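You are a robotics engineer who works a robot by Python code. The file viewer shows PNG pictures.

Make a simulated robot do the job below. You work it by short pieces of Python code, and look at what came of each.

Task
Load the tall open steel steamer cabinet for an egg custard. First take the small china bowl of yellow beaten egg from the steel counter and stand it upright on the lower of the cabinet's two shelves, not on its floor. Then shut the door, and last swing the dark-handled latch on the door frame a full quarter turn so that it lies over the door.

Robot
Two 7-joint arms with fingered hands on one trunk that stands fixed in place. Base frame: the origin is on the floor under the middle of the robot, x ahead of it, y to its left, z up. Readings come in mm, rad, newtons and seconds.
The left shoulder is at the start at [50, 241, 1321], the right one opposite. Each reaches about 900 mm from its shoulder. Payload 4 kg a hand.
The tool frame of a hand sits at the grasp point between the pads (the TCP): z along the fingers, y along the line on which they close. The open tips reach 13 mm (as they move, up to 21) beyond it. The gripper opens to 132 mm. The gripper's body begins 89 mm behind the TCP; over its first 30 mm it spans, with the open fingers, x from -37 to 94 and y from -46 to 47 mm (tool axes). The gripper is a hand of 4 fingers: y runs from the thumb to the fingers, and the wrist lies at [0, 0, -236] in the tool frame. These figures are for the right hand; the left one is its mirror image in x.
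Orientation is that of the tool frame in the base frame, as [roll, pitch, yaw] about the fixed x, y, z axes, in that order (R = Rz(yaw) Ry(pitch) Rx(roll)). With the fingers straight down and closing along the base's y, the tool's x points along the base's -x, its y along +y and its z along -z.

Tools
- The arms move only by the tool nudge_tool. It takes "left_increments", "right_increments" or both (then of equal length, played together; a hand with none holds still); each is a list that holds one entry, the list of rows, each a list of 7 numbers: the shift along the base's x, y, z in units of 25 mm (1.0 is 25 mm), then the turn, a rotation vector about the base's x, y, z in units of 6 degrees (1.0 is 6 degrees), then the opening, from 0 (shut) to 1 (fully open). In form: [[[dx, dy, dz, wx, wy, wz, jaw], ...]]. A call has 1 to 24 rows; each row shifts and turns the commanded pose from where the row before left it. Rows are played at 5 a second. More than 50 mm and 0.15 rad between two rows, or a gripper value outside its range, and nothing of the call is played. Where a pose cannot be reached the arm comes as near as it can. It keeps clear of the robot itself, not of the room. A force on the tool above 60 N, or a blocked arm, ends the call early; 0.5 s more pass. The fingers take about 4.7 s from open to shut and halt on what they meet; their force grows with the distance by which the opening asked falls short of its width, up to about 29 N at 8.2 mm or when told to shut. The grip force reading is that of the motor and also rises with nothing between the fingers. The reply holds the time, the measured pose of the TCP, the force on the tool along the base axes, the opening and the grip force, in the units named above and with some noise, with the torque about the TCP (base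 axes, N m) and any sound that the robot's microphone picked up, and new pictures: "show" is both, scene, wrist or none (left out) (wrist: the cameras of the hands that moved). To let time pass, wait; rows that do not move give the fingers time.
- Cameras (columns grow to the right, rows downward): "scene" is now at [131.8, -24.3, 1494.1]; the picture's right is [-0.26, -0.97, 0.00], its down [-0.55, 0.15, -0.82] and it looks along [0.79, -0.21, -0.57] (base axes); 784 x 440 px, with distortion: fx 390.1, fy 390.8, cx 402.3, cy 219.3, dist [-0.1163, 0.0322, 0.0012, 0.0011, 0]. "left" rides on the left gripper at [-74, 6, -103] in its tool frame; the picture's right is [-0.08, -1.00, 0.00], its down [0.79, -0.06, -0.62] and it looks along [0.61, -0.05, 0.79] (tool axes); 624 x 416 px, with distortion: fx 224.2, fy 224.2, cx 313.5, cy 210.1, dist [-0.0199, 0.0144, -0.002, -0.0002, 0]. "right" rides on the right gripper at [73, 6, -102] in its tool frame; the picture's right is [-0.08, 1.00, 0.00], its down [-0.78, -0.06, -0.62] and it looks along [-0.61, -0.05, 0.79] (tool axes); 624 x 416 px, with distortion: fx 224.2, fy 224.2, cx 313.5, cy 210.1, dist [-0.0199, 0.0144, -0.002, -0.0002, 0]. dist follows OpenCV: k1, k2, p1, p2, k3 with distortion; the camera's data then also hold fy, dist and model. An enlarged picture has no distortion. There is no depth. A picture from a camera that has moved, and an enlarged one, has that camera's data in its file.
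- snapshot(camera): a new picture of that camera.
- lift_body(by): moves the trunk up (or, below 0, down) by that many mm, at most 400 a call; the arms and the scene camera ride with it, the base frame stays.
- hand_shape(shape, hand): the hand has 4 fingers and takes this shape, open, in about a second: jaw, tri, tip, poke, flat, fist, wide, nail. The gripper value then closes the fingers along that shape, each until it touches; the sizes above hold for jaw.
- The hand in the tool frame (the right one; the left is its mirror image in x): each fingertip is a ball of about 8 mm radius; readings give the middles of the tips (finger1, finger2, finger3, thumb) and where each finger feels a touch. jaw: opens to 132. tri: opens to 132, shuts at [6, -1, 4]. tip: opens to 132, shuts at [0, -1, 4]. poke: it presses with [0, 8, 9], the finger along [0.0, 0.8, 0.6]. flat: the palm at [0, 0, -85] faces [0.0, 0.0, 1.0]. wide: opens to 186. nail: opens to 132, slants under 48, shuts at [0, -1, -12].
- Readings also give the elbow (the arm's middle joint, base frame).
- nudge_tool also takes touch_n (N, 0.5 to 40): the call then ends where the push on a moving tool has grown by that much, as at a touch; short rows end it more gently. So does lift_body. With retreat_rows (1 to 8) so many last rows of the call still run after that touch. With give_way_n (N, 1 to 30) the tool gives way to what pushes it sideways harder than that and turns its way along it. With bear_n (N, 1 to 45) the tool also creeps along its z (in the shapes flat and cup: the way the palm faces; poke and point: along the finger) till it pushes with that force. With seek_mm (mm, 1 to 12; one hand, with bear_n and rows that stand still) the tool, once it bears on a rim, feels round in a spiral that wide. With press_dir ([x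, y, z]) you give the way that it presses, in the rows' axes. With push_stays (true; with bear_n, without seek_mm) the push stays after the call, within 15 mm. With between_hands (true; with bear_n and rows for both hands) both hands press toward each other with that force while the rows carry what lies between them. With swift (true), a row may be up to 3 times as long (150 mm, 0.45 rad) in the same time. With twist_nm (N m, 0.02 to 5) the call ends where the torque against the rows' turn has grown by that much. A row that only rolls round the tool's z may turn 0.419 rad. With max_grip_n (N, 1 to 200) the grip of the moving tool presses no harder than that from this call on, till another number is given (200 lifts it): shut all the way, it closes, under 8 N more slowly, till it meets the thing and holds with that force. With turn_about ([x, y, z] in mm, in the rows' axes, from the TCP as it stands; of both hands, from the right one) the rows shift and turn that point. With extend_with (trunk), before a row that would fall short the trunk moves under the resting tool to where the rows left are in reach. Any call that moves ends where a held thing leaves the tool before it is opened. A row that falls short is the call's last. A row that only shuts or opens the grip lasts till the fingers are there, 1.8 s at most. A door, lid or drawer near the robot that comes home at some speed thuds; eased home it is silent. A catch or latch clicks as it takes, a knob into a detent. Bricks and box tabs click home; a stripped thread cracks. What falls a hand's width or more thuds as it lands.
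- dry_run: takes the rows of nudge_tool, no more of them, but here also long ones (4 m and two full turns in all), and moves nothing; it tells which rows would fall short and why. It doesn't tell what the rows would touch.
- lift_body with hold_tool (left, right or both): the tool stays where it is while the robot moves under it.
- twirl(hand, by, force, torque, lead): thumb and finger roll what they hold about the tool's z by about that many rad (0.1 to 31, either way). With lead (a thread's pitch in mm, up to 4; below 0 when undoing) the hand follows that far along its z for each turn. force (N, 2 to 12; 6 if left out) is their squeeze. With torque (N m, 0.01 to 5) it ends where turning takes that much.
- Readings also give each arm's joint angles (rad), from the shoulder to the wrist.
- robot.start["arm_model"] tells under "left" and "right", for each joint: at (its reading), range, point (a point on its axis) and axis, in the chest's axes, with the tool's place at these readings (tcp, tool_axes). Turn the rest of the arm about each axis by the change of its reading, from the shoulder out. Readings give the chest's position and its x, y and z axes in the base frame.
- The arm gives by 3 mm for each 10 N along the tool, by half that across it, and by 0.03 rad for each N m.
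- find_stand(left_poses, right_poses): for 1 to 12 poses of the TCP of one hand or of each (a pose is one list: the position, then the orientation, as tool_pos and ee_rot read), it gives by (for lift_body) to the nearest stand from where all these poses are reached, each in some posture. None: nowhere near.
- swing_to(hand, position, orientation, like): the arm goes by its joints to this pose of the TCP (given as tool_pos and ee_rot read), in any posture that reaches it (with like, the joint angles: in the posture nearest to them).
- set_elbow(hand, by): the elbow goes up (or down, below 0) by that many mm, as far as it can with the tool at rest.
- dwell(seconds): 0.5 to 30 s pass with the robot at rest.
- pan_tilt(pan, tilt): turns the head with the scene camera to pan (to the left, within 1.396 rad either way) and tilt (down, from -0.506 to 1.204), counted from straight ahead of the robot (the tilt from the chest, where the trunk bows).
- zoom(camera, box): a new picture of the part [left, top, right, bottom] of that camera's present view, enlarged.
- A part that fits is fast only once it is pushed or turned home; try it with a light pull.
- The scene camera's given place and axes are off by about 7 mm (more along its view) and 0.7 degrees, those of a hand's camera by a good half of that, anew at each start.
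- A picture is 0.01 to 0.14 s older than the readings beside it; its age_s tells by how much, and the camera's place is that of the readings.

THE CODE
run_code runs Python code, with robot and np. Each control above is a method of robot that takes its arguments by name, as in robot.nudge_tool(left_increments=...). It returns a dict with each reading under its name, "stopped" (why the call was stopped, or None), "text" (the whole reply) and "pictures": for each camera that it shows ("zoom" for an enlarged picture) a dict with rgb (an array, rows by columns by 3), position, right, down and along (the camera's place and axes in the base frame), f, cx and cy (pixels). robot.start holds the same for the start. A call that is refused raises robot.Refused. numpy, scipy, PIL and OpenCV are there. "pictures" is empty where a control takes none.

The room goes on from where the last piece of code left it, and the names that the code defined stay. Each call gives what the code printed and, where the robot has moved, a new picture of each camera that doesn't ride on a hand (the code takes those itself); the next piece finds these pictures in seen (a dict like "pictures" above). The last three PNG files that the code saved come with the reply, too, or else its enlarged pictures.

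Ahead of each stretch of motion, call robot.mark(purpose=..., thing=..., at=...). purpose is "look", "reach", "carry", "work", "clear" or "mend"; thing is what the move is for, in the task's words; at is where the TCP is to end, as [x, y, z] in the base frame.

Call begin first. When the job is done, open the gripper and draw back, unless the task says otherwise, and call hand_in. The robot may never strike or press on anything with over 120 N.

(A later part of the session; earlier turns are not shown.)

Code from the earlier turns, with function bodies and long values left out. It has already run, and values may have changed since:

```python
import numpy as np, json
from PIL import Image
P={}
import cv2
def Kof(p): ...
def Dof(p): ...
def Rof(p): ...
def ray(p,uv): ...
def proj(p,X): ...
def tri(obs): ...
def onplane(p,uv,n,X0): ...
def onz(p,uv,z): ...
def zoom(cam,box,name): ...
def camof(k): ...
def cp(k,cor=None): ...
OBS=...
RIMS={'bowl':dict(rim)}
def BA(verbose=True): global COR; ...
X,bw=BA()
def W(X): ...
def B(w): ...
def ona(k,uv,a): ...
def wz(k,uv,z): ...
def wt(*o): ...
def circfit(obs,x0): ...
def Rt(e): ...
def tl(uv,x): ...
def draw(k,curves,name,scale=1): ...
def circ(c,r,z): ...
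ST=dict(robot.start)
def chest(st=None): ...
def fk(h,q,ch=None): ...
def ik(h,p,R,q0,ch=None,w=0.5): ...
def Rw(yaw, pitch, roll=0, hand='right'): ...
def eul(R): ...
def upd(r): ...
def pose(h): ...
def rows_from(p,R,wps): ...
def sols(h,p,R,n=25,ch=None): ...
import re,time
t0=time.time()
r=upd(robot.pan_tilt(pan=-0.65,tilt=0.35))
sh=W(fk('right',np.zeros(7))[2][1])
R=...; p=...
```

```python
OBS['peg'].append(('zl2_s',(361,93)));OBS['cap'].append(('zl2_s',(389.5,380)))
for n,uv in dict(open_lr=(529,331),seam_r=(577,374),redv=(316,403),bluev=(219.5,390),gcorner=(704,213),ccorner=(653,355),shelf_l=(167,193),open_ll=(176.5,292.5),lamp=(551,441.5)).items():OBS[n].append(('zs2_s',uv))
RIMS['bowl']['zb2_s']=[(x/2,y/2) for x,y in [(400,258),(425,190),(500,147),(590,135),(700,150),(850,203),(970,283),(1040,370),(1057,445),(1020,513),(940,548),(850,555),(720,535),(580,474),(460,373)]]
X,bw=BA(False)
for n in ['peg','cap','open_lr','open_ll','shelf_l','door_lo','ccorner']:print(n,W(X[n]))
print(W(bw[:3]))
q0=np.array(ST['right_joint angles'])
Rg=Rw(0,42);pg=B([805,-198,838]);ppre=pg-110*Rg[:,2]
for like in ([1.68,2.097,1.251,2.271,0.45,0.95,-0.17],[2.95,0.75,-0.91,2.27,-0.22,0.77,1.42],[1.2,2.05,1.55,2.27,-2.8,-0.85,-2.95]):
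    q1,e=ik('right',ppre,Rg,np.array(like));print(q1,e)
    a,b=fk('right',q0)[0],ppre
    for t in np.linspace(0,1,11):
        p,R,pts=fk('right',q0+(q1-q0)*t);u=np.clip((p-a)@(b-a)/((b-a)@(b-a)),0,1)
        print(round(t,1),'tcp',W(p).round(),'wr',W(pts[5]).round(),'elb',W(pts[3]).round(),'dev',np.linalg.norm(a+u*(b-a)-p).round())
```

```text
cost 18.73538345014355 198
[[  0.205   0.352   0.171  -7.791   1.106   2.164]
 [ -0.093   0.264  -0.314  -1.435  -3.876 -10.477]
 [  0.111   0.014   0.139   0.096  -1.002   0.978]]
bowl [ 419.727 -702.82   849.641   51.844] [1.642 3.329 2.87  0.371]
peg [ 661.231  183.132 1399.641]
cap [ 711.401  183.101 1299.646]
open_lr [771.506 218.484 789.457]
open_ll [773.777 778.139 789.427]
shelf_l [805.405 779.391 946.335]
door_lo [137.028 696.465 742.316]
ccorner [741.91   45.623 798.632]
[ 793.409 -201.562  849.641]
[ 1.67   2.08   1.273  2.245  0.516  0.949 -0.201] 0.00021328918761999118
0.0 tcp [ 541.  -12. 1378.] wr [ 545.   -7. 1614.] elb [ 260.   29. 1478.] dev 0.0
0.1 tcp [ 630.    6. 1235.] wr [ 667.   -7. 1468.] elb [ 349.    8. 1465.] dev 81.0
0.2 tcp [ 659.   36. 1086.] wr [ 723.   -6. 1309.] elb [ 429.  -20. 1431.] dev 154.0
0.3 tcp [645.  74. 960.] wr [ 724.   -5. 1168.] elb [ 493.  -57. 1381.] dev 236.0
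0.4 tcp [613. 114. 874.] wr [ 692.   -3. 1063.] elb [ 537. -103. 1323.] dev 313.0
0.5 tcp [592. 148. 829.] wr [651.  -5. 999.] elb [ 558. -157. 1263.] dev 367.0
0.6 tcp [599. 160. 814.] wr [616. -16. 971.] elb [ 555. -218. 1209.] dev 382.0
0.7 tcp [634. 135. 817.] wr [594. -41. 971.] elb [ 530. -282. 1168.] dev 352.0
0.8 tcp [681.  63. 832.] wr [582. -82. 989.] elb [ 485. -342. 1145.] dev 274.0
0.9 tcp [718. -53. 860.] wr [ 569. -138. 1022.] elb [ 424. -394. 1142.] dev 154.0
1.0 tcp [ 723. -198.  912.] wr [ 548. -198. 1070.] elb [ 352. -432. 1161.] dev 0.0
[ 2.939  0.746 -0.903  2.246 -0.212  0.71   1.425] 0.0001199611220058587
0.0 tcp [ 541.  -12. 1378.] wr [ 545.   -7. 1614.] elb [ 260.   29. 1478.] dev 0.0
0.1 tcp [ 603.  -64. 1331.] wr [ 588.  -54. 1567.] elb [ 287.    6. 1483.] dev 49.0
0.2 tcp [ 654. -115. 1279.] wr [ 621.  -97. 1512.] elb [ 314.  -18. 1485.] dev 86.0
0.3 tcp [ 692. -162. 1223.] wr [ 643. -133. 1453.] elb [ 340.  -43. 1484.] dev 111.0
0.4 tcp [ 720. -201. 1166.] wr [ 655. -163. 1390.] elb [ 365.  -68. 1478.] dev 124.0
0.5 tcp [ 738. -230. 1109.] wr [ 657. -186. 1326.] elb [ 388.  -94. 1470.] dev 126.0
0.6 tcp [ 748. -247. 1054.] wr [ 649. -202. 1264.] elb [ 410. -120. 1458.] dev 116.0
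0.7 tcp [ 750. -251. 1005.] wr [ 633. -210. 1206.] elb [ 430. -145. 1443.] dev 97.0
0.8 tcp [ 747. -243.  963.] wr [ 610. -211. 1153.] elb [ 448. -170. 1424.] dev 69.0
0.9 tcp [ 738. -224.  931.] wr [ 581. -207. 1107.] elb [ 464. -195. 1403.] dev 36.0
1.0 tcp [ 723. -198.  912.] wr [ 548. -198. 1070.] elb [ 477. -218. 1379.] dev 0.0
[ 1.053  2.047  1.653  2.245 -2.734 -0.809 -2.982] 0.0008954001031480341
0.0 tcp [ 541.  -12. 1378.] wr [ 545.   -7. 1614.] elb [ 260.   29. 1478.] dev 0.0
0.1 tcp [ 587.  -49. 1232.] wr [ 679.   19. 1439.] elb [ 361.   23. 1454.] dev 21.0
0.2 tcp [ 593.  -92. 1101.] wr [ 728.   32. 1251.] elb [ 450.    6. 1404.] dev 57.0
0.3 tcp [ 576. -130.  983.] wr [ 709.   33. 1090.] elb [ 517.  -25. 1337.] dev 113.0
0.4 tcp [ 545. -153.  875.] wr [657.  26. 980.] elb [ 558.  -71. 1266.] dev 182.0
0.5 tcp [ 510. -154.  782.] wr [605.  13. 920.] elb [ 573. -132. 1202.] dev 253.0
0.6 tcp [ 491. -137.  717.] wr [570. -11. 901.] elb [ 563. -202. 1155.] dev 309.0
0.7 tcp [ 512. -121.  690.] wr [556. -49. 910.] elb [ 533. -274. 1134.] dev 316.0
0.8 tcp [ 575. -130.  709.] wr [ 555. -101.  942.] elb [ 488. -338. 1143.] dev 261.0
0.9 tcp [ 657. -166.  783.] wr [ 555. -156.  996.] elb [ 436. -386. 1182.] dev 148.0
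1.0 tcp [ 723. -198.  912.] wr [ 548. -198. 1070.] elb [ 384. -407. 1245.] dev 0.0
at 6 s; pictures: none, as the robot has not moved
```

```python
from scipy.interpolate import CubicSpline,PchipInterpolator
from scipy.spatial.transform import Slerp
PIT=35
Rg=Rw(0,PIT);ppre=B([722,-201.5,918])
def dev(q0,q1,h='right',pr=False):
    a,b=fk(h,q0)[0],fk(h,q1)[0];o=[]
    for t in np.linspace(0,1,11):
        p,R,pts=fk(h,q0+(q1-q0)*t);u=np.clip((p-a)@(b-a)/((b-a)@(b-a)),0,1);o.append(np.linalg.norm(a+u*(b-a)-p))
        if pr:print(round(t,1),'tcp',W(p).round(),'wr',W(pts[5]).round(),'elb',W(pts[3]).round(),'dev',round(o[-1]))
    return max(o)
for q in sols('right',ppre,Rg,40): print(q,W(fk('right',q)[2][3]).round(),round(dev(q0,q)))
q1,e=ik('right',ppre,Rg,np.array([2.85,0.7,-0.95,2.27,-0.25,0.85,1.5]));print(q1);dev(q0,q1,pr=True)
q=q1
K=np.array([[797,-201,845,0],[785,-195,900,2],[730,-60,985,12],[670,120,1015,22],[670,260,1018,25],[760,330,1018,20],[900,355,1010,15]])
cs=CubicSpline(np.arange(len(K)),K)
for t in np.arange(0,6.01,.25):
    k=cs(t);q,e=ik('right',B(k[:3]),Rw(k[3],PIT),q);pts=fk('right',q)[2]
    if t%0.5==0:print(k.round(),q,round(e,1),'elb',W(pts[3]).round(),'wr',W(pts[5]).round(),pts[5].round())
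```

```text
[-0.347  0.505 -2.243  2.287  0.392  1.286 -1.099] [ 279. -326.  900.] 309
[ 0.061  0.23  -2.132  2.287 -2.842 -1.459  1.563] [ 297. -190.  835.] 145
[ 0.061  0.23  -2.132  2.287 -2.842 -1.459  1.563] [ 297. -190.  835.] 145
[ 0.061  0.23  -2.132  2.287 -2.842 -1.459  1.563] [ 297. -190.  835.] 145
[ 0.478  0.023 -1.927  2.287  0.14   1.57  -2.061] [344. -48. 844.] 218
[ 1.123 -0.085 -1.534  2.287 -0.131  1.573 -2.762] [435.  91. 971.] 190
[ 1.598  0.004 -1.245  2.287  2.842 -1.46  -0.126] [ 493.  109. 1115.] 238
[ 1.598  0.004 -1.245  2.287  2.842 -1.46  -0.126] [ 493.  109. 1115.] 238
[ 1.966  0.171 -1.054  2.287 -0.385  1.314  2.603] [ 522.   61. 1233.] 160
[ 2.947  0.801 -0.927  2.287 -0.253  0.907  1.404] [ 481. -232. 1367.] 135
[ 2.42   0.466 -0.907  2.287 -0.394  1.097  2.052] [ 523.  -67. 1342.] 141
[ 2.814  0.726 -0.902  2.287  2.842 -0.942 -1.58 ] [ 494. -195. 1370.] 192
[ 2.543  0.552 -0.892  2.287 -0.373  1.042  1.896] [ 516. -108. 1357.] 137
[ 2.597  0.588 -0.89   2.287  2.78  -1.019 -1.312] [ 512. -126. 1362.] 196
[ 2.639  0.616 -0.889  2.287  2.79  -1.003 -1.365] [ 509. -140. 1365.] 195
[ 2.498  2.44   0.896  2.287  0.404  1.155 -0.771] [ 287. -393.  976.] 312
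[ 2.31   2.334  0.93   2.287 -2.752 -1.084  2.56 ] [ 297. -418. 1025.] 195
[ 2.188  2.275  0.966  2.287  0.374  1.044 -0.468] [ 305. -428. 1055.] 332
[ 2.157  2.262  0.977  2.287  0.369  1.034 -0.439] [ 307. -430. 1063.] 335
[ 2.153  2.26   0.978  2.287 -2.773 -1.033  2.705] [ 307. -430. 1063.] 204
[ 1.815  2.145  1.126  2.287 -2.834 -0.951  2.982] [ 331. -438. 1134.] 230
[ 1.815  2.145  1.126  2.287 -2.834 -0.951  2.982] [ 331. -438. 1134.] 230
[1.502 2.084 1.3   2.287 0.242 0.901 0.063] [ 352. -431. 1185.] 402
[1.232 2.059 1.465 2.287 0.182 0.871 0.24 ] [ 370. -419. 1223.] 431
[0.722 2.073 1.784 2.287 0.054 0.84  0.579] [ 404. -383. 1283.] 478
[ 0.187  2.181  2.076  2.287 -0.114  0.85   1.008] [ 445. -315. 1339.] 514
[-0.132  2.31   2.197  2.287 -0.231  0.893  1.334] [ 475. -248. 1364.] 530
[-0.533  2.546  2.252  2.287  2.782 -1.014 -1.327] [ 511. -130. 1363.] 407
[ 2.862  0.754 -0.91   2.287 -0.283  0.928  1.503]
0.0 tcp [ 541.  -12. 1378.] wr [ 545.   -7. 1614.] elb [ 260.   29. 1478.] dev 0
0.1 tcp [ 608.  -67. 1328.] wr [ 591.  -53. 1563.] elb [ 289.    8. 1482.] dev 51
0.2 tcp [ 662. -121. 1273.] wr [ 625.  -95. 1505.] elb [ 318.  -15. 1483.] dev 91
0.3 tcp [ 703. -171. 1216.] wr [ 648. -131. 1442.] elb [ 346.  -38. 1481.] dev 117
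0.4 tcp [ 731. -213. 1157.] wr [ 658. -161. 1376.] elb [ 372.  -62. 1474.] dev 131
0.5 tcp [ 749. -243. 1100.] wr [ 658. -184. 1310.] elb [ 398.  -87. 1465.] dev 133
0.6 tcp [ 759. -260. 1047.] wr [ 647. -200. 1246.] elb [ 421. -112. 1451.] dev 123
0.7 tcp [ 760. -262.  999.] wr [ 627. -210. 1187.] elb [ 442. -136. 1435.] dev 102
0.8 tcp [ 754. -251.  959.] wr [ 600. -212. 1134.] elb [ 460. -161. 1416.] dev 72
0.9 tcp [ 741. -229.  932.] wr [ 566. -209. 1089.] elb [ 476. -185. 1394.] dev 36
1.0 tcp [ 722. -202.  918.] wr [ 528. -201. 1054.] elb [ 489. -209. 1369.] dev 0
[ 797. -201.  845.    0.] [ 2.603  0.96  -0.643  1.937 -0.23   0.827  1.44 ] 0.0 elb [ 532. -222. 1290.] wr [ 603. -201.  981.] [ 286. -568.  981.]
[ 798. -219.  862.   -1.] [ 2.677  0.935 -0.735  1.945 -0.275  0.795  1.489] 0.0 elb [ 524. -225. 1305.] wr [ 605. -217.  997.] [ 275. -581.  997.]
[ 785. -195.  900.    2.] [ 2.769  0.823 -0.79   2.058 -0.285  0.786  1.505] 0.0 elb [ 508. -209. 1343.] wr [ 592. -202. 1036.] [ 277. -560. 1036.]
[ 761. -139.  946.    7.] [ 2.842  0.661 -0.763  2.213 -0.246  0.778  1.491] 0.0 elb [ 484. -179. 1388.] wr [ 569. -160. 1081.] [ 290. -515. 1081.]
[730. -60. 985.  12.] [ 2.87   0.479 -0.633  2.347 -0.142  0.765  1.477] 0.0 elb [ 454. -133. 1425.] wr [ 541. -100. 1121.] [ 312. -453. 1121.]
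[ 697.   30. 1007.   17.] [ 2.84   0.293 -0.422  2.413  0.02   0.753  1.49 ] 0.0 elb [ 426.  -72. 1445.] wr [ 512.  -28. 1142.] [ 343. -381. 1142.]
[ 670.  120. 1015.   22.] [ 2.787  0.108 -0.213  2.378  0.197  0.705  1.52 ] 0.0 elb [ 395.   -7. 1449.] wr [ 490.   48. 1151.] [ 381. -313. 1151.]
[ 659.  198. 1018.   25.] [ 2.733 -0.052 -0.087  2.253  0.349  0.607  1.533] 0.0 elb [ 366.   46. 1440.] wr [ 483.  118. 1153.] [ 425. -258. 1153.]
[ 670.  260. 1018.   25.] [ 2.661 -0.175 -0.063  2.069  0.476  0.477  1.524] 0.0 elb [ 348.   88. 1421.] wr [ 495.  178. 1154.] [ 476. -223. 1154.]
[ 705.  303. 1018.   23.] [ 2.555 -0.269 -0.142  1.843  0.598  0.318  1.504] 0.0 elb [ 342.  124. 1391.] wr [ 527.  227. 1154.] [ 534. -211. 1154.]
[ 760.  330. 1018.   20.] [ 2.393 -0.345 -0.332  1.573  0.722  0.119  1.511] 0.0 elb [ 348.  158. 1347.] wr [ 578.  264. 1154.] [ 596. -221. 1154.]
[ 827.  346. 1016.   17.] [ 2.156 -0.367 -0.636  1.239  0.779 -0.122  1.641] 0.0 elb [ 373.  181. 1282.] wr [ 642.  290. 1151.] [ 659. -248. 1151.]
[ 900.  355. 1010.   15.] [ 1.9   -0.221 -0.926  0.759  0.715 -0.373  1.898] 0.0 elb [ 434.  165. 1209.] wr [ 713.  305. 1146.] [ 720. -287. 1146.]
at 6 s; pictures: none, as the robot has not moved
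```

```python
def show(r,h='right'):
    p,R=pose(h);print('t',r['clock'],'stopped',r['stopped'],'| tcpW',W(p).round(1),'z',W(R[:,2]),'F',W(r[h+'_force']).round(1),'T',W(r[h+'_ft_torque']),'w',r[h+'_width'],'g',r[h+'_grasp_force'],'\n q',r[h+'_joint angles'],'elb',W(r[h+'_elbow']).round(),'tips',r[h+'_fingertips'],'chest',r['chest position'])
    skip=('clock','left_tool','left_ee','left_force:','left_ft','left_width','left_grasp','left_shape','left_fingertips','left_joint','left_elbow','right_tool','right_ee','right_force:','right_ft','right_width','right_grasp','right_shape','right_fingertips','right_joint','right_elbow','trunk travel','chest','head pan')
    for l in r['text'].split('\n'):
        if not l.startswith(skip):print('  >',l)
def snap(cam,name,scale=2):
    r=robot.snapshot(camera=cam);p=r['pictures'][cam];P[name]=p
    Image.fromarray(cv2.resize(p['rgb'],None,fx=scale,fy=scale,interpolation=cv2.INTER_CUBIC)).save(name+'.png');return p
fl=lambda v:[float(x) for x in v]
robot.mark(purpose='reach',thing='bowl of beaten egg',at=fl(B([797,-201.5,845])))
r=upd(robot.swing_to(hand='right',position=fl(ppre),orientation=eul(Rg),like=fl(q1)));show(r)
snap('right','r1');draw('r1',[circ(bw,51.8,849.6),circ(bw,34,799)],'r1.png',2)
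```

```text
t 10.9 stopped None | tcpW [ 722.3 -200.4  917.6] z [ 0.819  0.002 -0.574] F [ 0.1 -0.4 -0.1] T [0.014 0.028 0.03 ] w 131.8 g 0.0 
 q [2.775, 0.705, -0.897, 2.288, -0.314, 0.956, 1.606] elb [ 500. -181. 1371.] tips [[22.5, 73.8, 5.4], [0.1, 73.5, 4.1], [-22.7, 74.1, 5.6], [0.2, -75.3, 4.1]] chest [67.1, 0.4, 1166.3]
at 11 s; pictures: scene, r1.png
```

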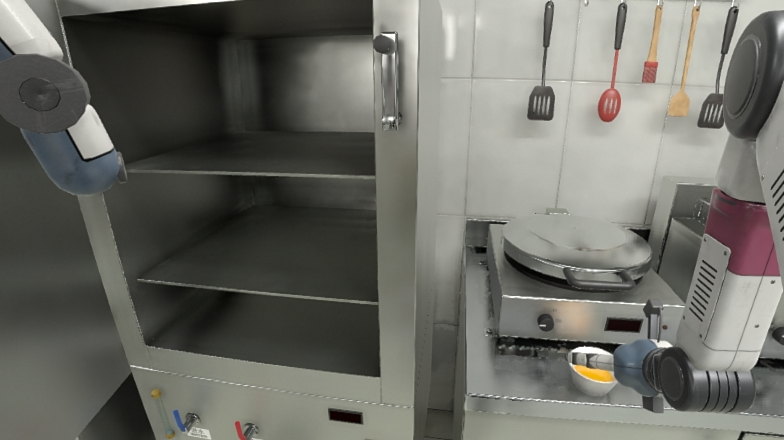

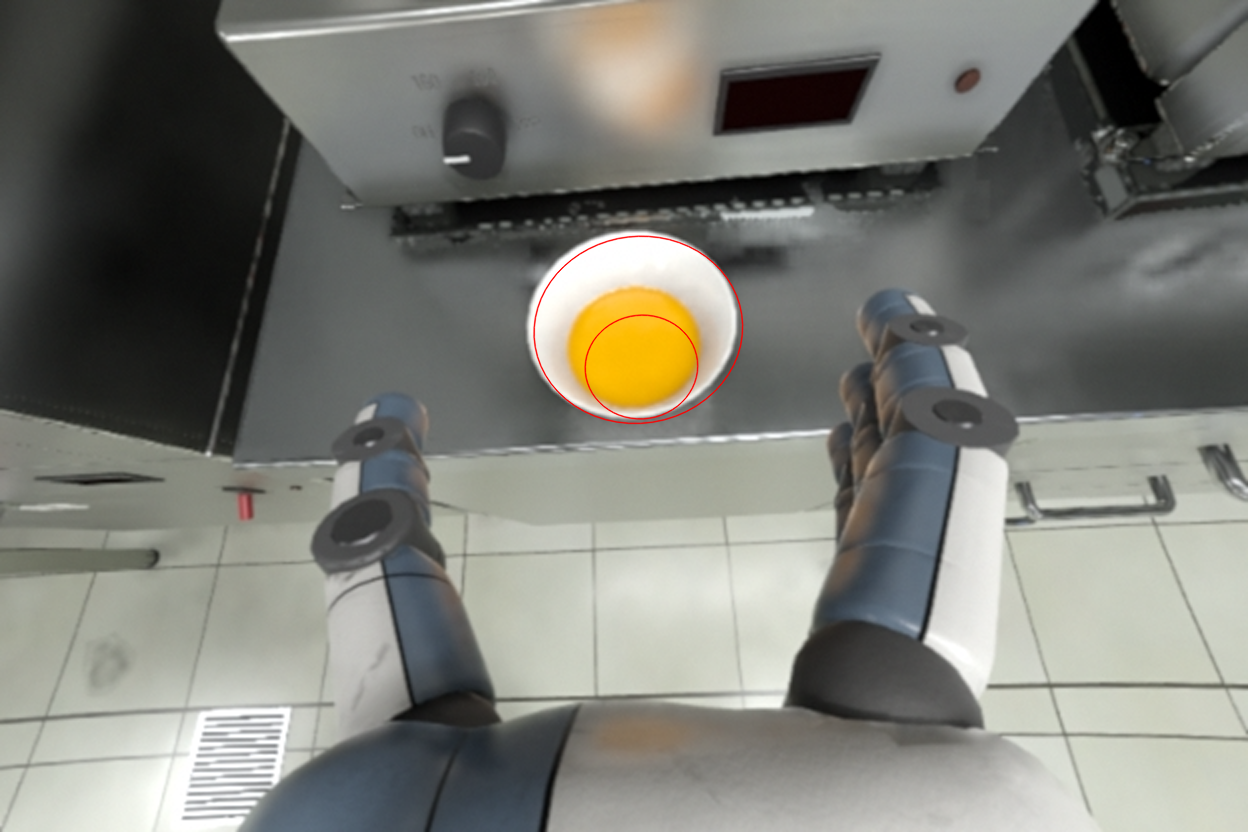

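```python
zoom('right',[235,100,400,225],'zb1_r')
def rimpts(k,n=16,thr=165):
    g=P[k]['rgb'][:,:,0];m=(cv2.GaussianBlur(g,(5,5),0)>thr).astype(np.uint8)
    m=cv2.morphologyEx(m,cv2.MORPH_OPEN,np.ones((9,9),np.uint8))
    c=max(cv2.findContours(m,cv2.RETR_EXTERNAL,cv2.CHAIN_APPROX_NONE)[0],key=cv2.contourArea)[:,0]
    return [tuple(map(float,x)) for x in c[np.linspace(0,len(c),n,endpoint=False).astype(int)]]
RIMS['bowl']['zb1_r']=rimpts('zb1_r');print(RIMS['bowl']['zb1_r'])
OBS['glamp'].append(('r1',(483.3,39.8)));OBS['gcorner'].append(('r1',(110,17)));OBS['ccorner'].append(('r1',(116.5,232)))
X,bw=BA(False);print(W(bw[:3]))
for n in ['peg','cap','open_lr','open_ll','shelf_l','door_lo','ccorner','glamp','gcorner']:print(n,W(X[n]),[np.round(proj(cp(k),X[n])[0]-uv,1).tolist() for k,uv in OBS[n]])
draw('zb1_r',[circ(bw,bw[3],bw[2]),circ(bw,37.2,bw[2]-28.3)],'zb1_r.png',2)
zoom('scene',[560,280,784,440],'zarm_s')
p,R=pose('right')
wps=[(B(cs(t)[:3]),Rw(cs(t)[3],PIT),1) for t in np.arange(0,6.01,.5)]
print(robot.dry_run(right_increments=[rows_from(p,R,wps)])['text'])
```

```text
zb1_r (414, 624, 3) {'position': array([ 336.6, -627.4, 1037.3]), 'right': array([-0.732, -0.678, -0.064]), 'down': array([-0.637,  0.715, -0.288]), 'along': array([ 0.241, -0.171, -0.955]), 'f': 740.1, 'cx': 298.4, 'cy': 364.1, 'age_s': 0.02}
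[(298.0, 52.0), (224.0, 74.0), (151.0, 124.0), (135.0, 197.0), (148.0, 271.0), (210.0, 336.0), (284.0, 359.0), (358.0, 350.0), (432.0, 307.0), (474.0, 233.0), (472.0, 159.0), (500.0, 125.0), (568.0, 97.0), (520.0, 73.0), (446.0, 79.0), (372.0, 62.0)]
cost 85.08735255049668 220
[[  0.206   0.396   0.213  -8.451  -0.055   1.909]
 [ -0.124   0.243  -0.278  -1.105  -1.73  -10.668]
 [  0.11   -0.021   0.174  -0.181  -0.733  -0.328]]
bowl [ 420.934 -702.716  850.787   52.114] [0.945 1.127 1.856 0.305]
[ 794.191 -200.637  850.787]
peg [ 662.034  184.579 1400.756] [[0.8, -0.3], [-0.2, -0.3], [-1.1, 0.1]]
cap [ 712.239  184.556 1300.622] [[1.5, 0.1], [0.7, 0.7], [-0.2, 0.9]]
open_lr [772.432 219.935 789.58 ] [[-0.2, 0.1], [-0.6, -0.6], [-0.5, -0.3]]
open_ll [774.127 780.292 789.504] [[-0.2, 0.1], [0.2, 0.7], [-0.0, 1.1], [-0.4, -0.4]]
shelf_l [805.964 781.773 946.51 ] [[-0.5, -0.2], [-0.4, -0.4], [0.4, -0.3], [-0.2, 0.3]]
door_lo [136.503 698.299 741.804] [[0.3, -0.1], [-0.1, -0.5], [-0.3, -0.5]]
ccorner [742.951  46.886 799.272] [[0.4, -0.3], [-0.1, 0.0], [-0.7, -0.2], [0.3, 0.6]]
glamp [ 910.954 -382.876  863.639] [[-0.8, 1.0], [-0.0, 0.4], [0.7, -0.3]]
gcorner [912.503 -24.962 917.891] [[-0.4, 0.9], [0.0, -0.5], [-0.6, 0.5], [0.2, -1.0]]
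zarm_s (443, 784, 3) {'position': array([ 172.3,  -60.8, 1362.6]), 'right': array([-0.604, -0.797,  0.   ]), 'down': array([-0.275,  0.208, -0.939]), 'along': array([ 0.748, -0.567, -0.344]), 'f': 950.4, 'cx': -319.3, 'cy': -150.5, 'age_s': 0.048}
right hand would fall short: row 11 (row 11: the arm would meet the robot's body; short by 17.0 mm and 0.017 rad; another posture of the arm reaches the last pose; with extend_with the robot looks for a place from which the rows are in reach)
right fingertips at the last pose, as now bent (base frame): [[865.0, -457.0, 1026.0], [854.0, -450.0, 1008.0], [842.0, -444.0, 989.0], [927.0, -321.0, 1008.0]]
at 11 s; pictures: scene, zb1_r.png, zarm_s.png
```

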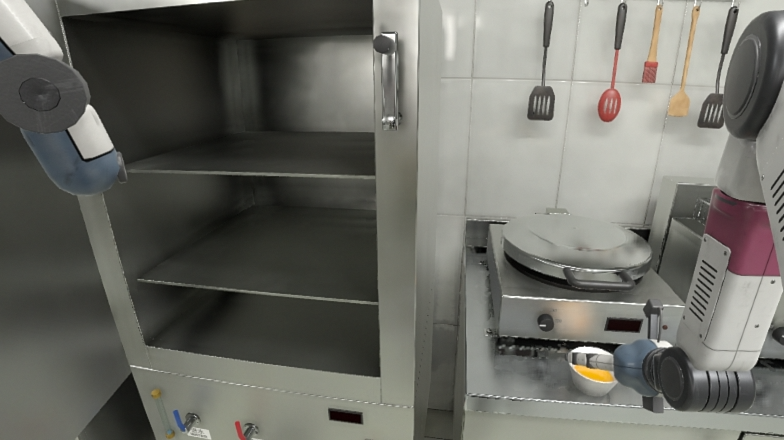

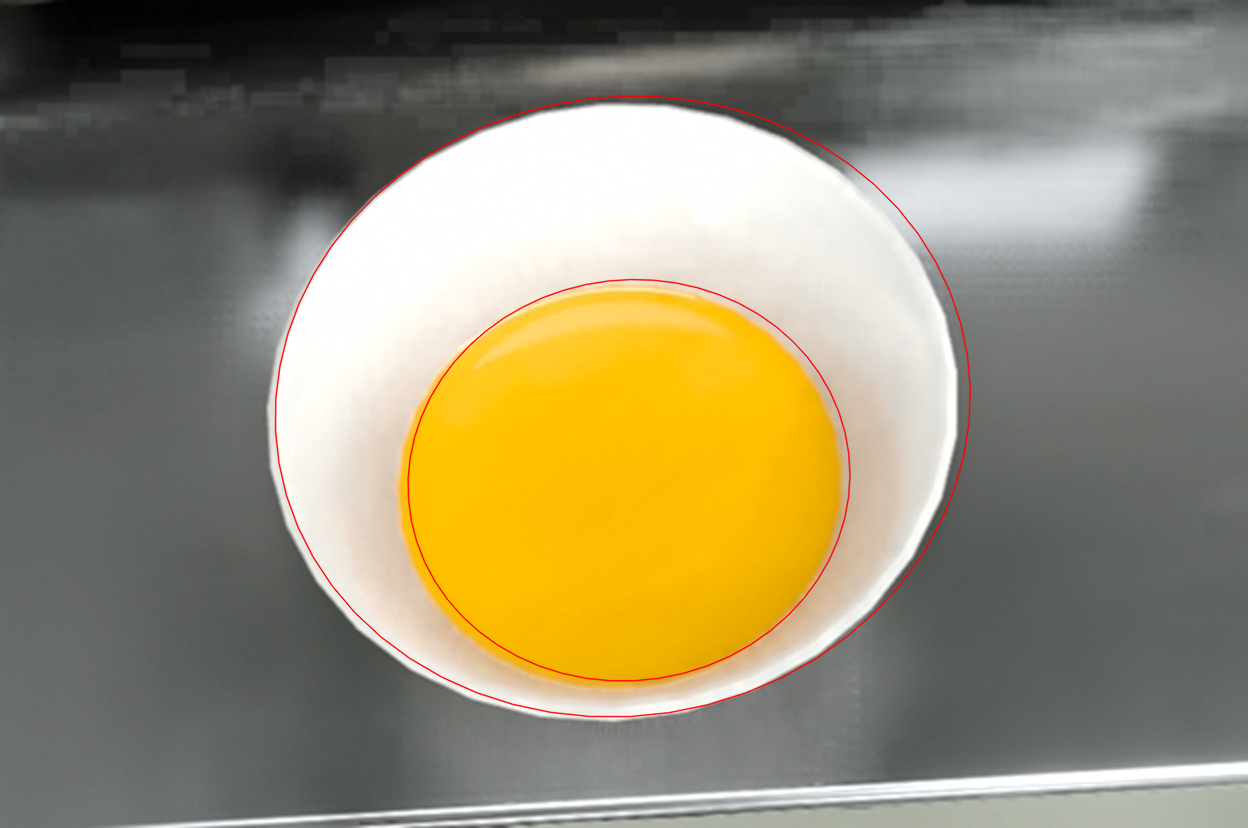

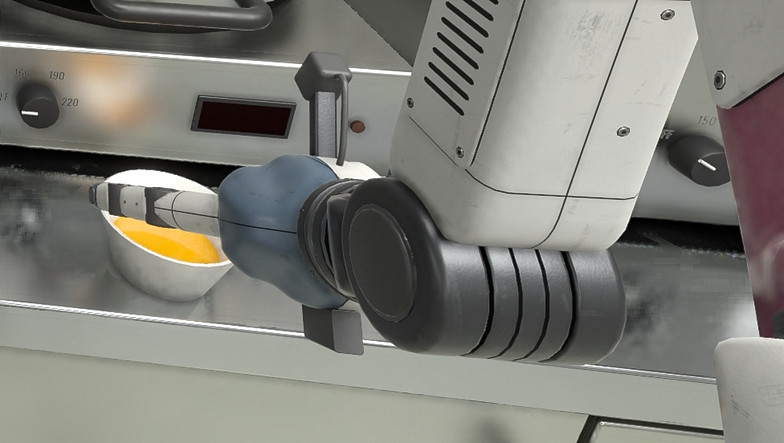

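```python
RIMS['bowl']['zb1_r']=[q_ for q_ in RIMS['bowl']['zb1_r'] if q_ not in [(500.0,125.0),(568.0,97.0),(520.0,73.0),(446.0,79.0)]]+[(425,88),(455,122)]
X,bw=BA(False);bW=W(bw[:3]);print(bW)
for n in ['peg','cap','open_lr','open_ll','shelf_l','door_lo','ccorner']:print(n,W(X[n]))
p,R=pose('right')
def path(K,n,ease=True):
    K=np.array(K,float);d=np.r_[0,np.cumsum(np.linalg.norm(np.diff(K[:,:3],axis=0),axis=1))]
    c=PchipInterpolator(d,K) if len(K)>2 else (lambda s:K[0]+np.outer(s/d[-1],K[1]-K[0]))
    v=np.ones(n)
    if ease:
        m=max(1,n//5);ramp=(np.arange(m)+1)/(m+1);v[:m]=ramp;v[-m:]=np.minimum(v[-m:],ramp[::-1])
    return c(np.cumsum(v)/v.sum()*d[-1])
for K in ([[797,-200,875,0],[780,-170,925,5],[725,-40,990,20],[680,120,1015,35],[682,260,1018,40],[760,340,1018,32],[892,365,1012,18]],
          [[797,-200,875,0],[780,-170,925,5],[725,-40,990,15],[680,120,1015,28],[682,260,1018,35],[760,335,1018,28],[892,365,1012,18]],
          [[797,-200,875,0],[780,-170,925,5],[725,-40,990,25],[680,120,1015,45],[682,260,1018,50],[760,350,1018,40],[892,375,1012,20]]):
    wps=[(B([797,-200,845]),Rg,1)]+[(B(k[:3]),Rw(k[3],PIT),1) for k in path(K,22)]
    wps.append((wps[-1][0]-[0,0,22],wps[-1][1],1))
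    print(robot.dry_run(right_increments=[rows_from(p,R,wps)])['text'])
```

```text
cost 21.85617631740697 218
[[  0.188   0.391   0.233  -9.334   0.369   1.755]
 [ -0.073   0.248  -0.216  -0.142  -2.375 -11.351]
 [  0.103  -0.033   0.202  -0.035  -1.192   0.26 ]]
bowl [ 421.443 -702.319  850.335   51.941] [0.927 1.094 1.829 0.298]
[ 794.272 -199.995  850.335]
peg [ 661.156  185.298 1400.655]
cap [ 711.456  185.255 1300.564]
open_lr [771.729 220.426 789.995]
open_ll [773.097 780.089 790.027]
shelf_l [804.389 781.096 947.339]
door_lo [135.898 697.851 742.354]
ccorner [743.157  47.42  798.524]
every row is in reach
right fingertips at the last pose, as now bent (base frame): [[870.0, -445.0, 1006.0], [858.0, -439.0, 987.0], [847.0, -433.0, 968.0], [926.0, -306.0, 988.0]]
every row is in reach
right fingertips at the last pose, as now bent (base frame): [[870.0, -445.0, 1006.0], [859.0, -439.0, 988.0], [847.0, -433.0, 969.0], [925.0, -306.0, 988.0]]
every row is in reach
right fingertips at the last pose, as now bent (base frame): [[880.0, -439.0, 1006.0], [868.0, -433.0, 987.0], [856.0, -428.0, 969.0], [930.0, -298.0, 988.0]]
at 11 s; pictures: scene
```

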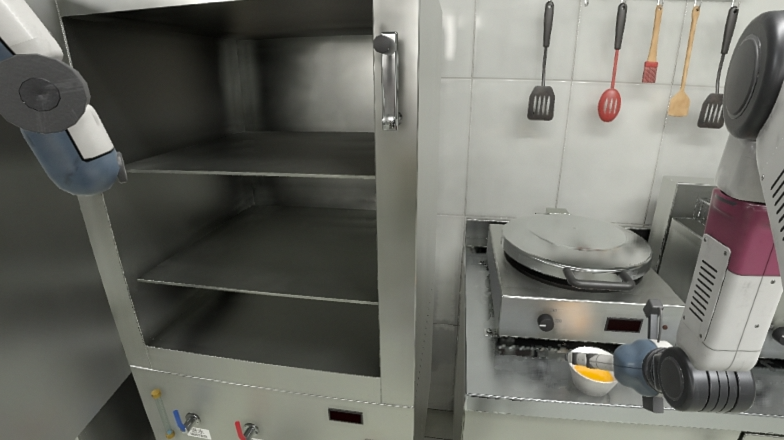

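```python
CMD={'right':(ppre.copy(),Rg.copy())}
def go(h,wps,**kw):
    p,R=CMD.get(h) or pose(h)
    r=upd(robot.nudge_tool(**{h+'_increments':[rows_from(p,R,wps)]},**kw))
    CMD[h]=(wps[-1][0],wps[-1][1]) if not r['stopped'] else None
    show(r,h);return r
pgW=np.array([797.5,-201,845])
r=go('right',[(B(k[:3]),Rg,1) for k in path([W(ppre),pgW],7)])
snap('right','r2');draw('r2',[circ(bw,bw[3],bw[2])],'r2.png',2)
zoom('scene',[540,320,680,420],'zg2_s');
```

```text
t 12.7 stopped None | tcpW [ 798.8 -201.   843.9] z [ 0.819  0.002 -0.574] F [ 0.1  0.8 -0.4] T [-0.028  0.     0.01 ] w 131.8 g 0.1 
 q [2.463, 0.859, -0.635, 1.927, -0.269, 0.862, 1.623] elb [ 542. -183. 1290.] tips [[22.5, 73.8, 5.4], [0.1, 73.5, 4.1], [-22.7, 74.1, 5.6], [0.2, -75.3, 4.1]] chest [65.7, 0.5, 1167.9]
  > right joints allow a turn about the tool's z of: [1.92, -6.283]
zg2_s (443, 784, 3) {'position': array([ 171.5,  -60.8, 1363.4]), 'right': array([-0.604, -0.797,  0.   ]), 'down': array([-0.274,  0.208, -0.939]), 'along': array([ 0.748, -0.567, -0.344]), 'f': 1522.1, 'cx': -467.2, 'cy': -400.1, 'age_s': 0.023}
at 13 s; pictures: scene, r2.png, zg2_s.png
```

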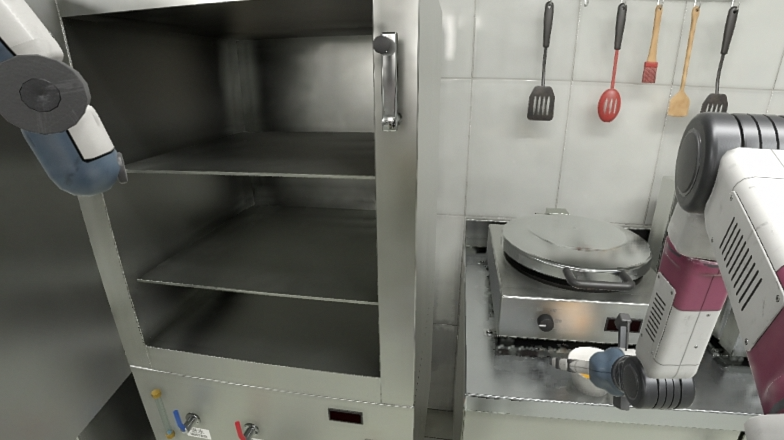

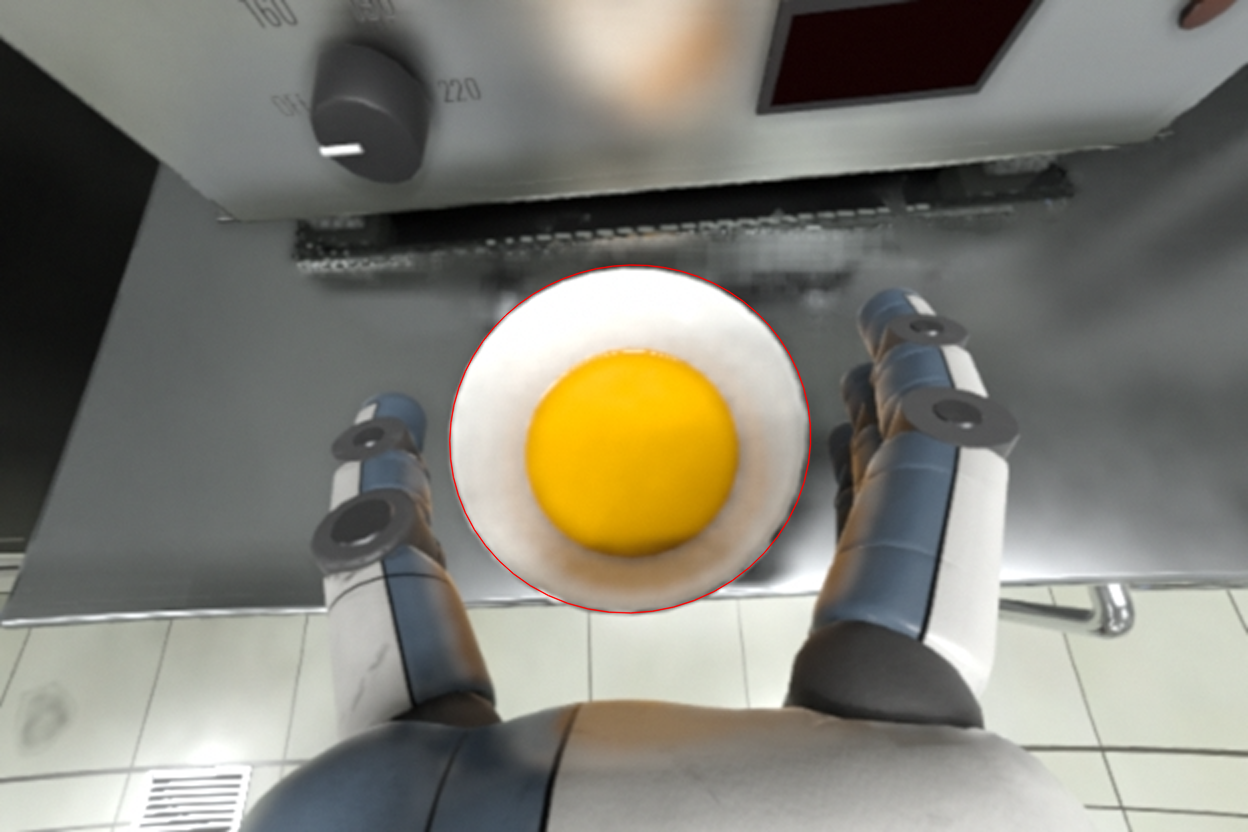

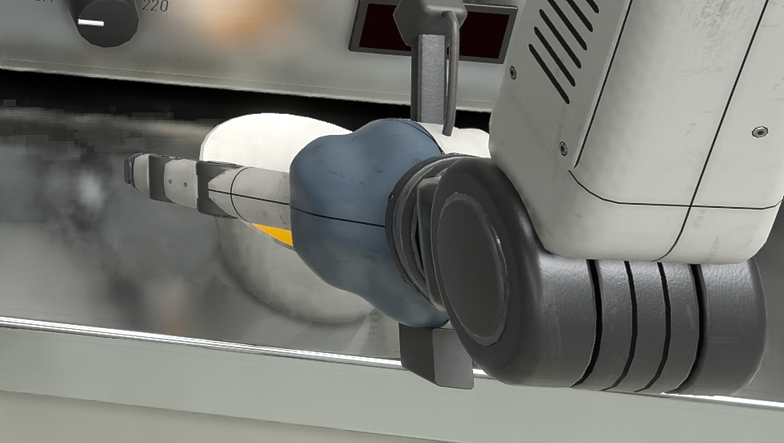

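```python
p,R=pose('right');tips=np.array(ST['right_fingertips'])@R.T+p
print([W(t) for t in tips]);print(proj(cp('r2'),tips)*2,proj(P['r2'],tips)*2)
def ball(k,c,r=8):
    d=c-cp(k)['position'];d/=np.linalg.norm(d);u=np.cross(d,[0.3,0.2,1]);u/=np.linalg.norm(u);v=np.cross(d,u);t=np.linspace(0,2*np.pi,30);return c+r*(np.outer(np.cos(t),u)+np.outer(np.sin(t),v))
draw('r2',[ball('r2',t) for t in tips],'r2.png',2)
draw('zg2_s',[ball('zg2_s',t) for t in tips]+[circ(bw,bw[3],bw[2])],'zg2_s.png',2)
```

```text
[array([ 816.342, -274.738,  859.285]), array([ 802.412, -274.501,  841.694]), array([ 790.547, -275.158,  822.169]), array([ 801.971, -125.701,  841.64 ])]
[[888.406 316.058]
 [869.075 386.241]
 [852.135 439.73 ]
 [395.472 416.99 ]] [[911.782 296.824]
 [887.858 375.13 ]
 [867.111 433.978]
 [372.576 407.085]]
at 13 s; pictures: r2.png, zg2_s.png
```

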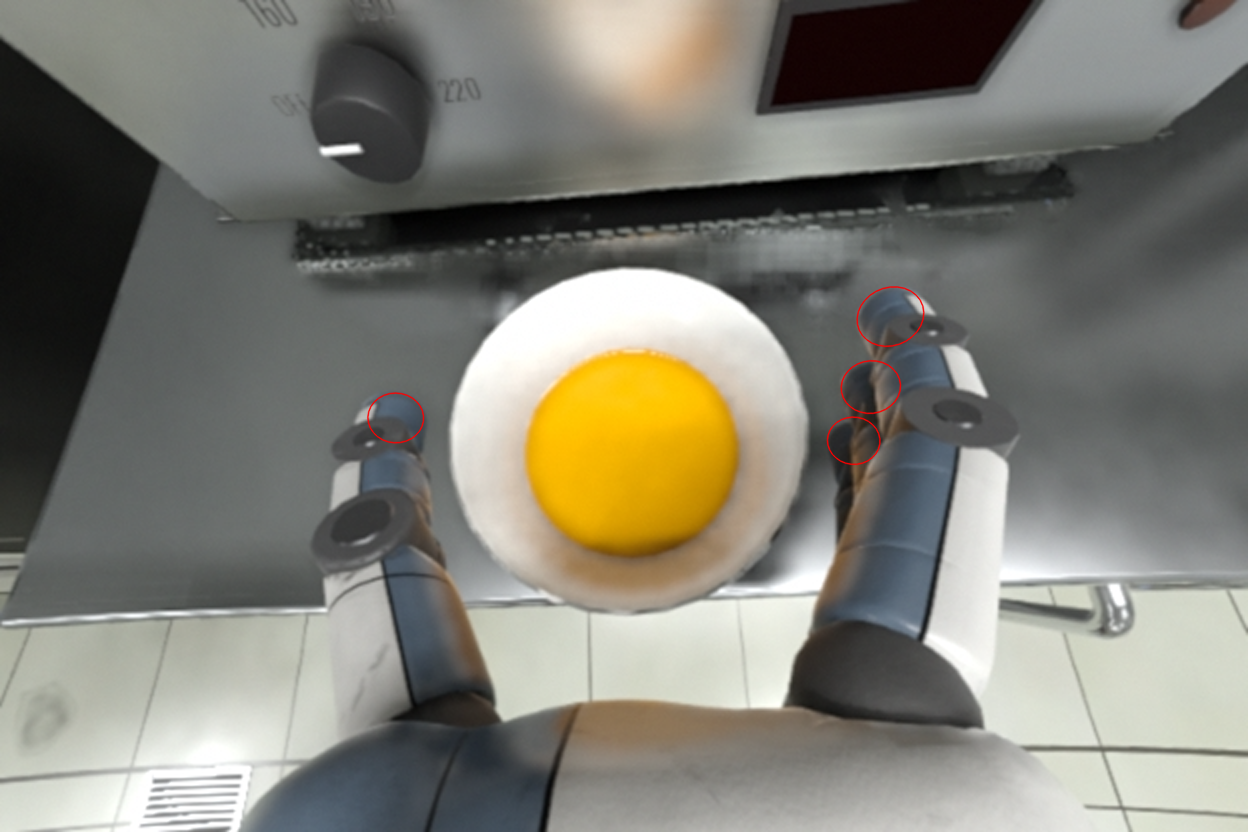

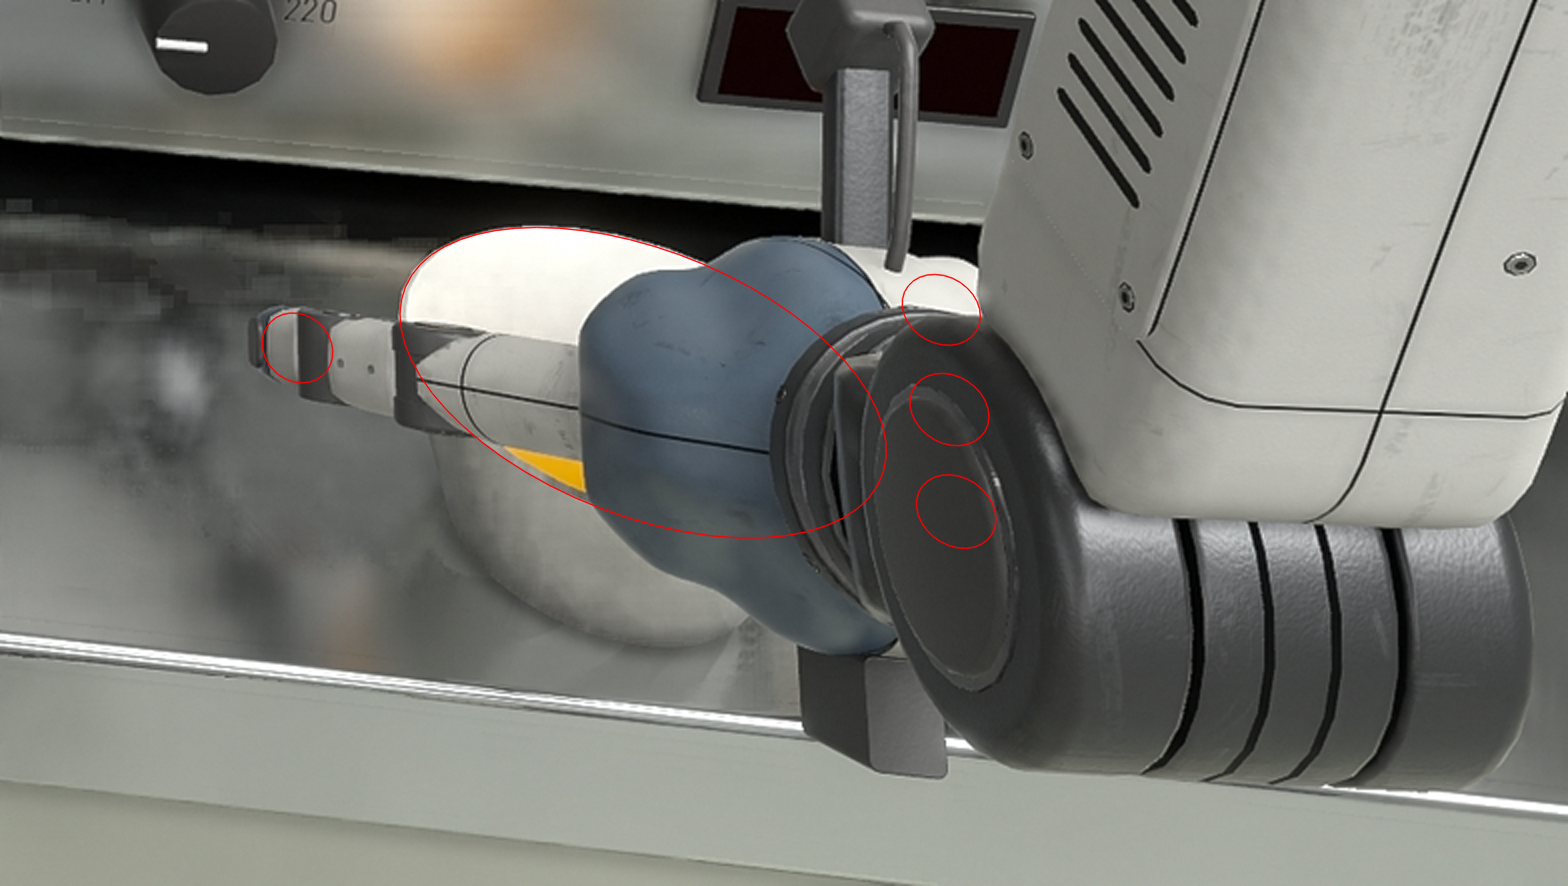

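```python
J=0.62
r=go('right',[(B(pgW),Rg,J)]*2,max_grip_n=12)
snap('right','r3');draw('r3',[circ(bw,bw[3],bw[2])],'r3.png',2)
```

```text
t 14.7 stopped None | tcpW [ 798.5 -201.4  843.8] z [ 0.819 -0.    -0.574] F [0.4 0.3 0.2] T [-0.078 -0.035 -0.01 ] w 79.0 g 2.2 
 q [2.463, 0.859, -0.637, 1.929, -0.267, 0.862, 1.623] elb [ 542. -183. 1290.] tips [[22.7, 41.1, 4.7], [-0.4, 50.4, 4.6], [-23.3, 46.0, 5.0], [0.2, -55.9, 3.6]] chest [65.7, 0.3, 1167.9]
  > left_mean force: [0.02, 0.13, 0.01]
  > right_mean force: [-0.07, 0.12, 0.35]
  > right_touch: [[18.6, 42.9, 14.0], [0.9, 45.0, 2.2], [-22.1, 40.4, 3.0], [1.9, -48.1, -5.0]]
  > right joints allow a turn about the tool's z of: [1.92, -6.283]
at 15 s; pictures: scene, r3.png
```

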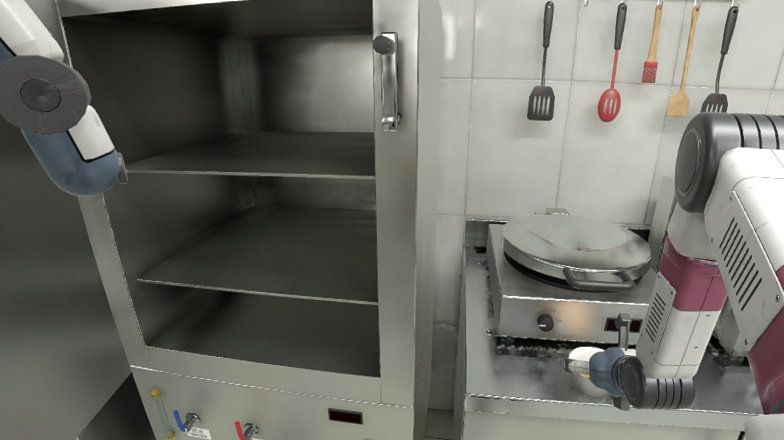

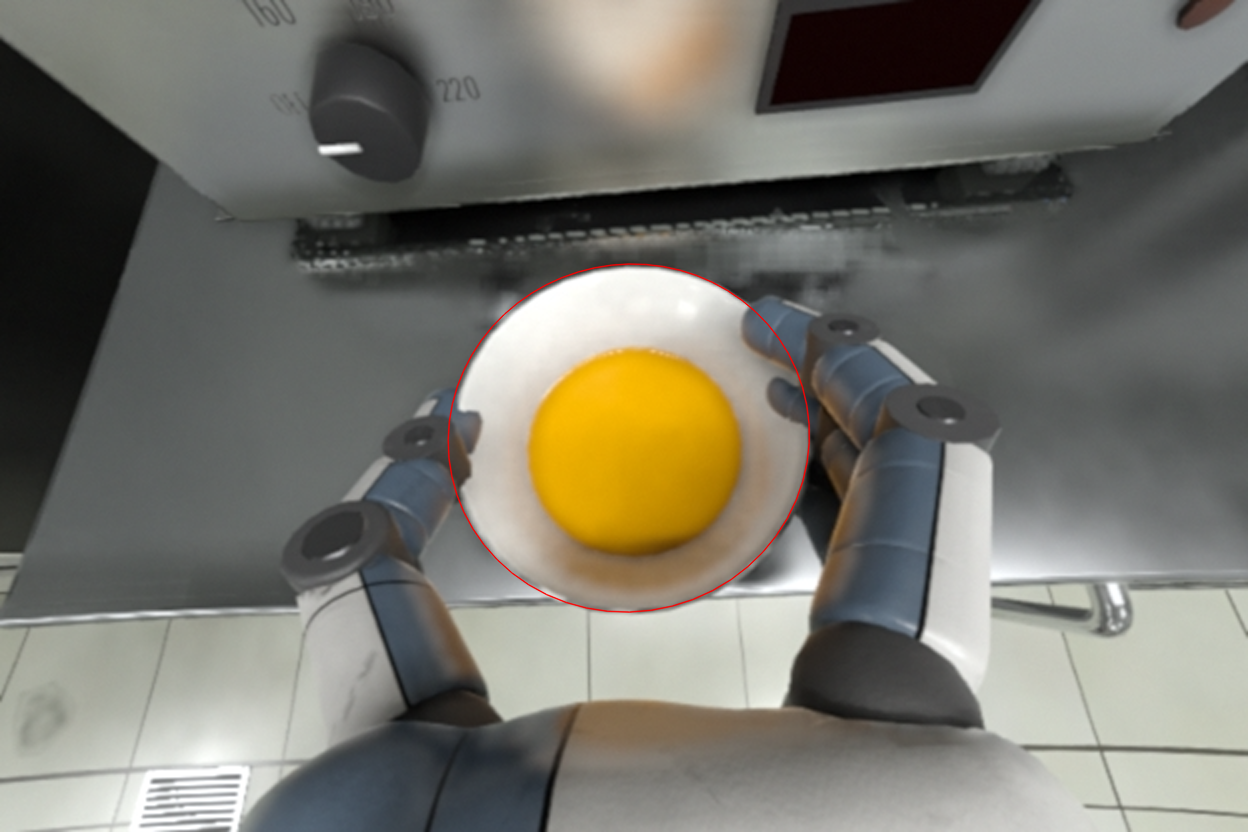

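```python
J=0.5
r=go('right',[(B(pgW),Rg,J)]*2,max_grip_n=10)
snap('right','r4');draw('r4',[circ(bw,bw[3],bw[2])],'r4.png',2)
zoom('scene',[540,320,680,420],'zg2_s');
```

```text
t 15.3 stopped None | tcpW [ 798.5 -201.2  843.7] z [ 0.819 -0.    -0.574] F [-0.4 -0.5 -0.6] T [-0.    -0.014  0.02 ] w 78.6 g 9.9 
 q [2.463, 0.859, -0.635, 1.927, -0.269, 0.862, 1.623] elb [ 542. -183. 1290.] tips [[22.7, 41.1, 4.7], [-0.4, 50.4, 4.6], [-23.3, 46.0, 5.0], [0.3, -54.4, 3.1]] chest [65.7, 0.4, 1167.9]
  > left_mean force: [0.13, -0.11, -0.19]
  > right_mean force: [0.28, -0.29, -0.1]
  > right_touch: [[18.3, 42.8, 13.4], [0.8, 44.1, 3.3], [-22.3, 40.2, 3.7], [2.5, -48.8, -4.0]]
  > right joints allow a turn about the tool's z of: [1.92, -6.283]
zg2_s (443, 784, 3) {'position': array([ 171.4,  -60.9, 1363.4]), 'right': array([-0.604, -0.797,  0.   ]), 'down': array([-0.274,  0.208, -0.939]), 'along': array([ 0.748, -0.567, -0.344]), 'f': 1522.1, 'cx': -467.2, 'cy': -400.1, 'age_s': 0.054}
at 15 s; pictures: scene, r4.png, zg2_s.png
```

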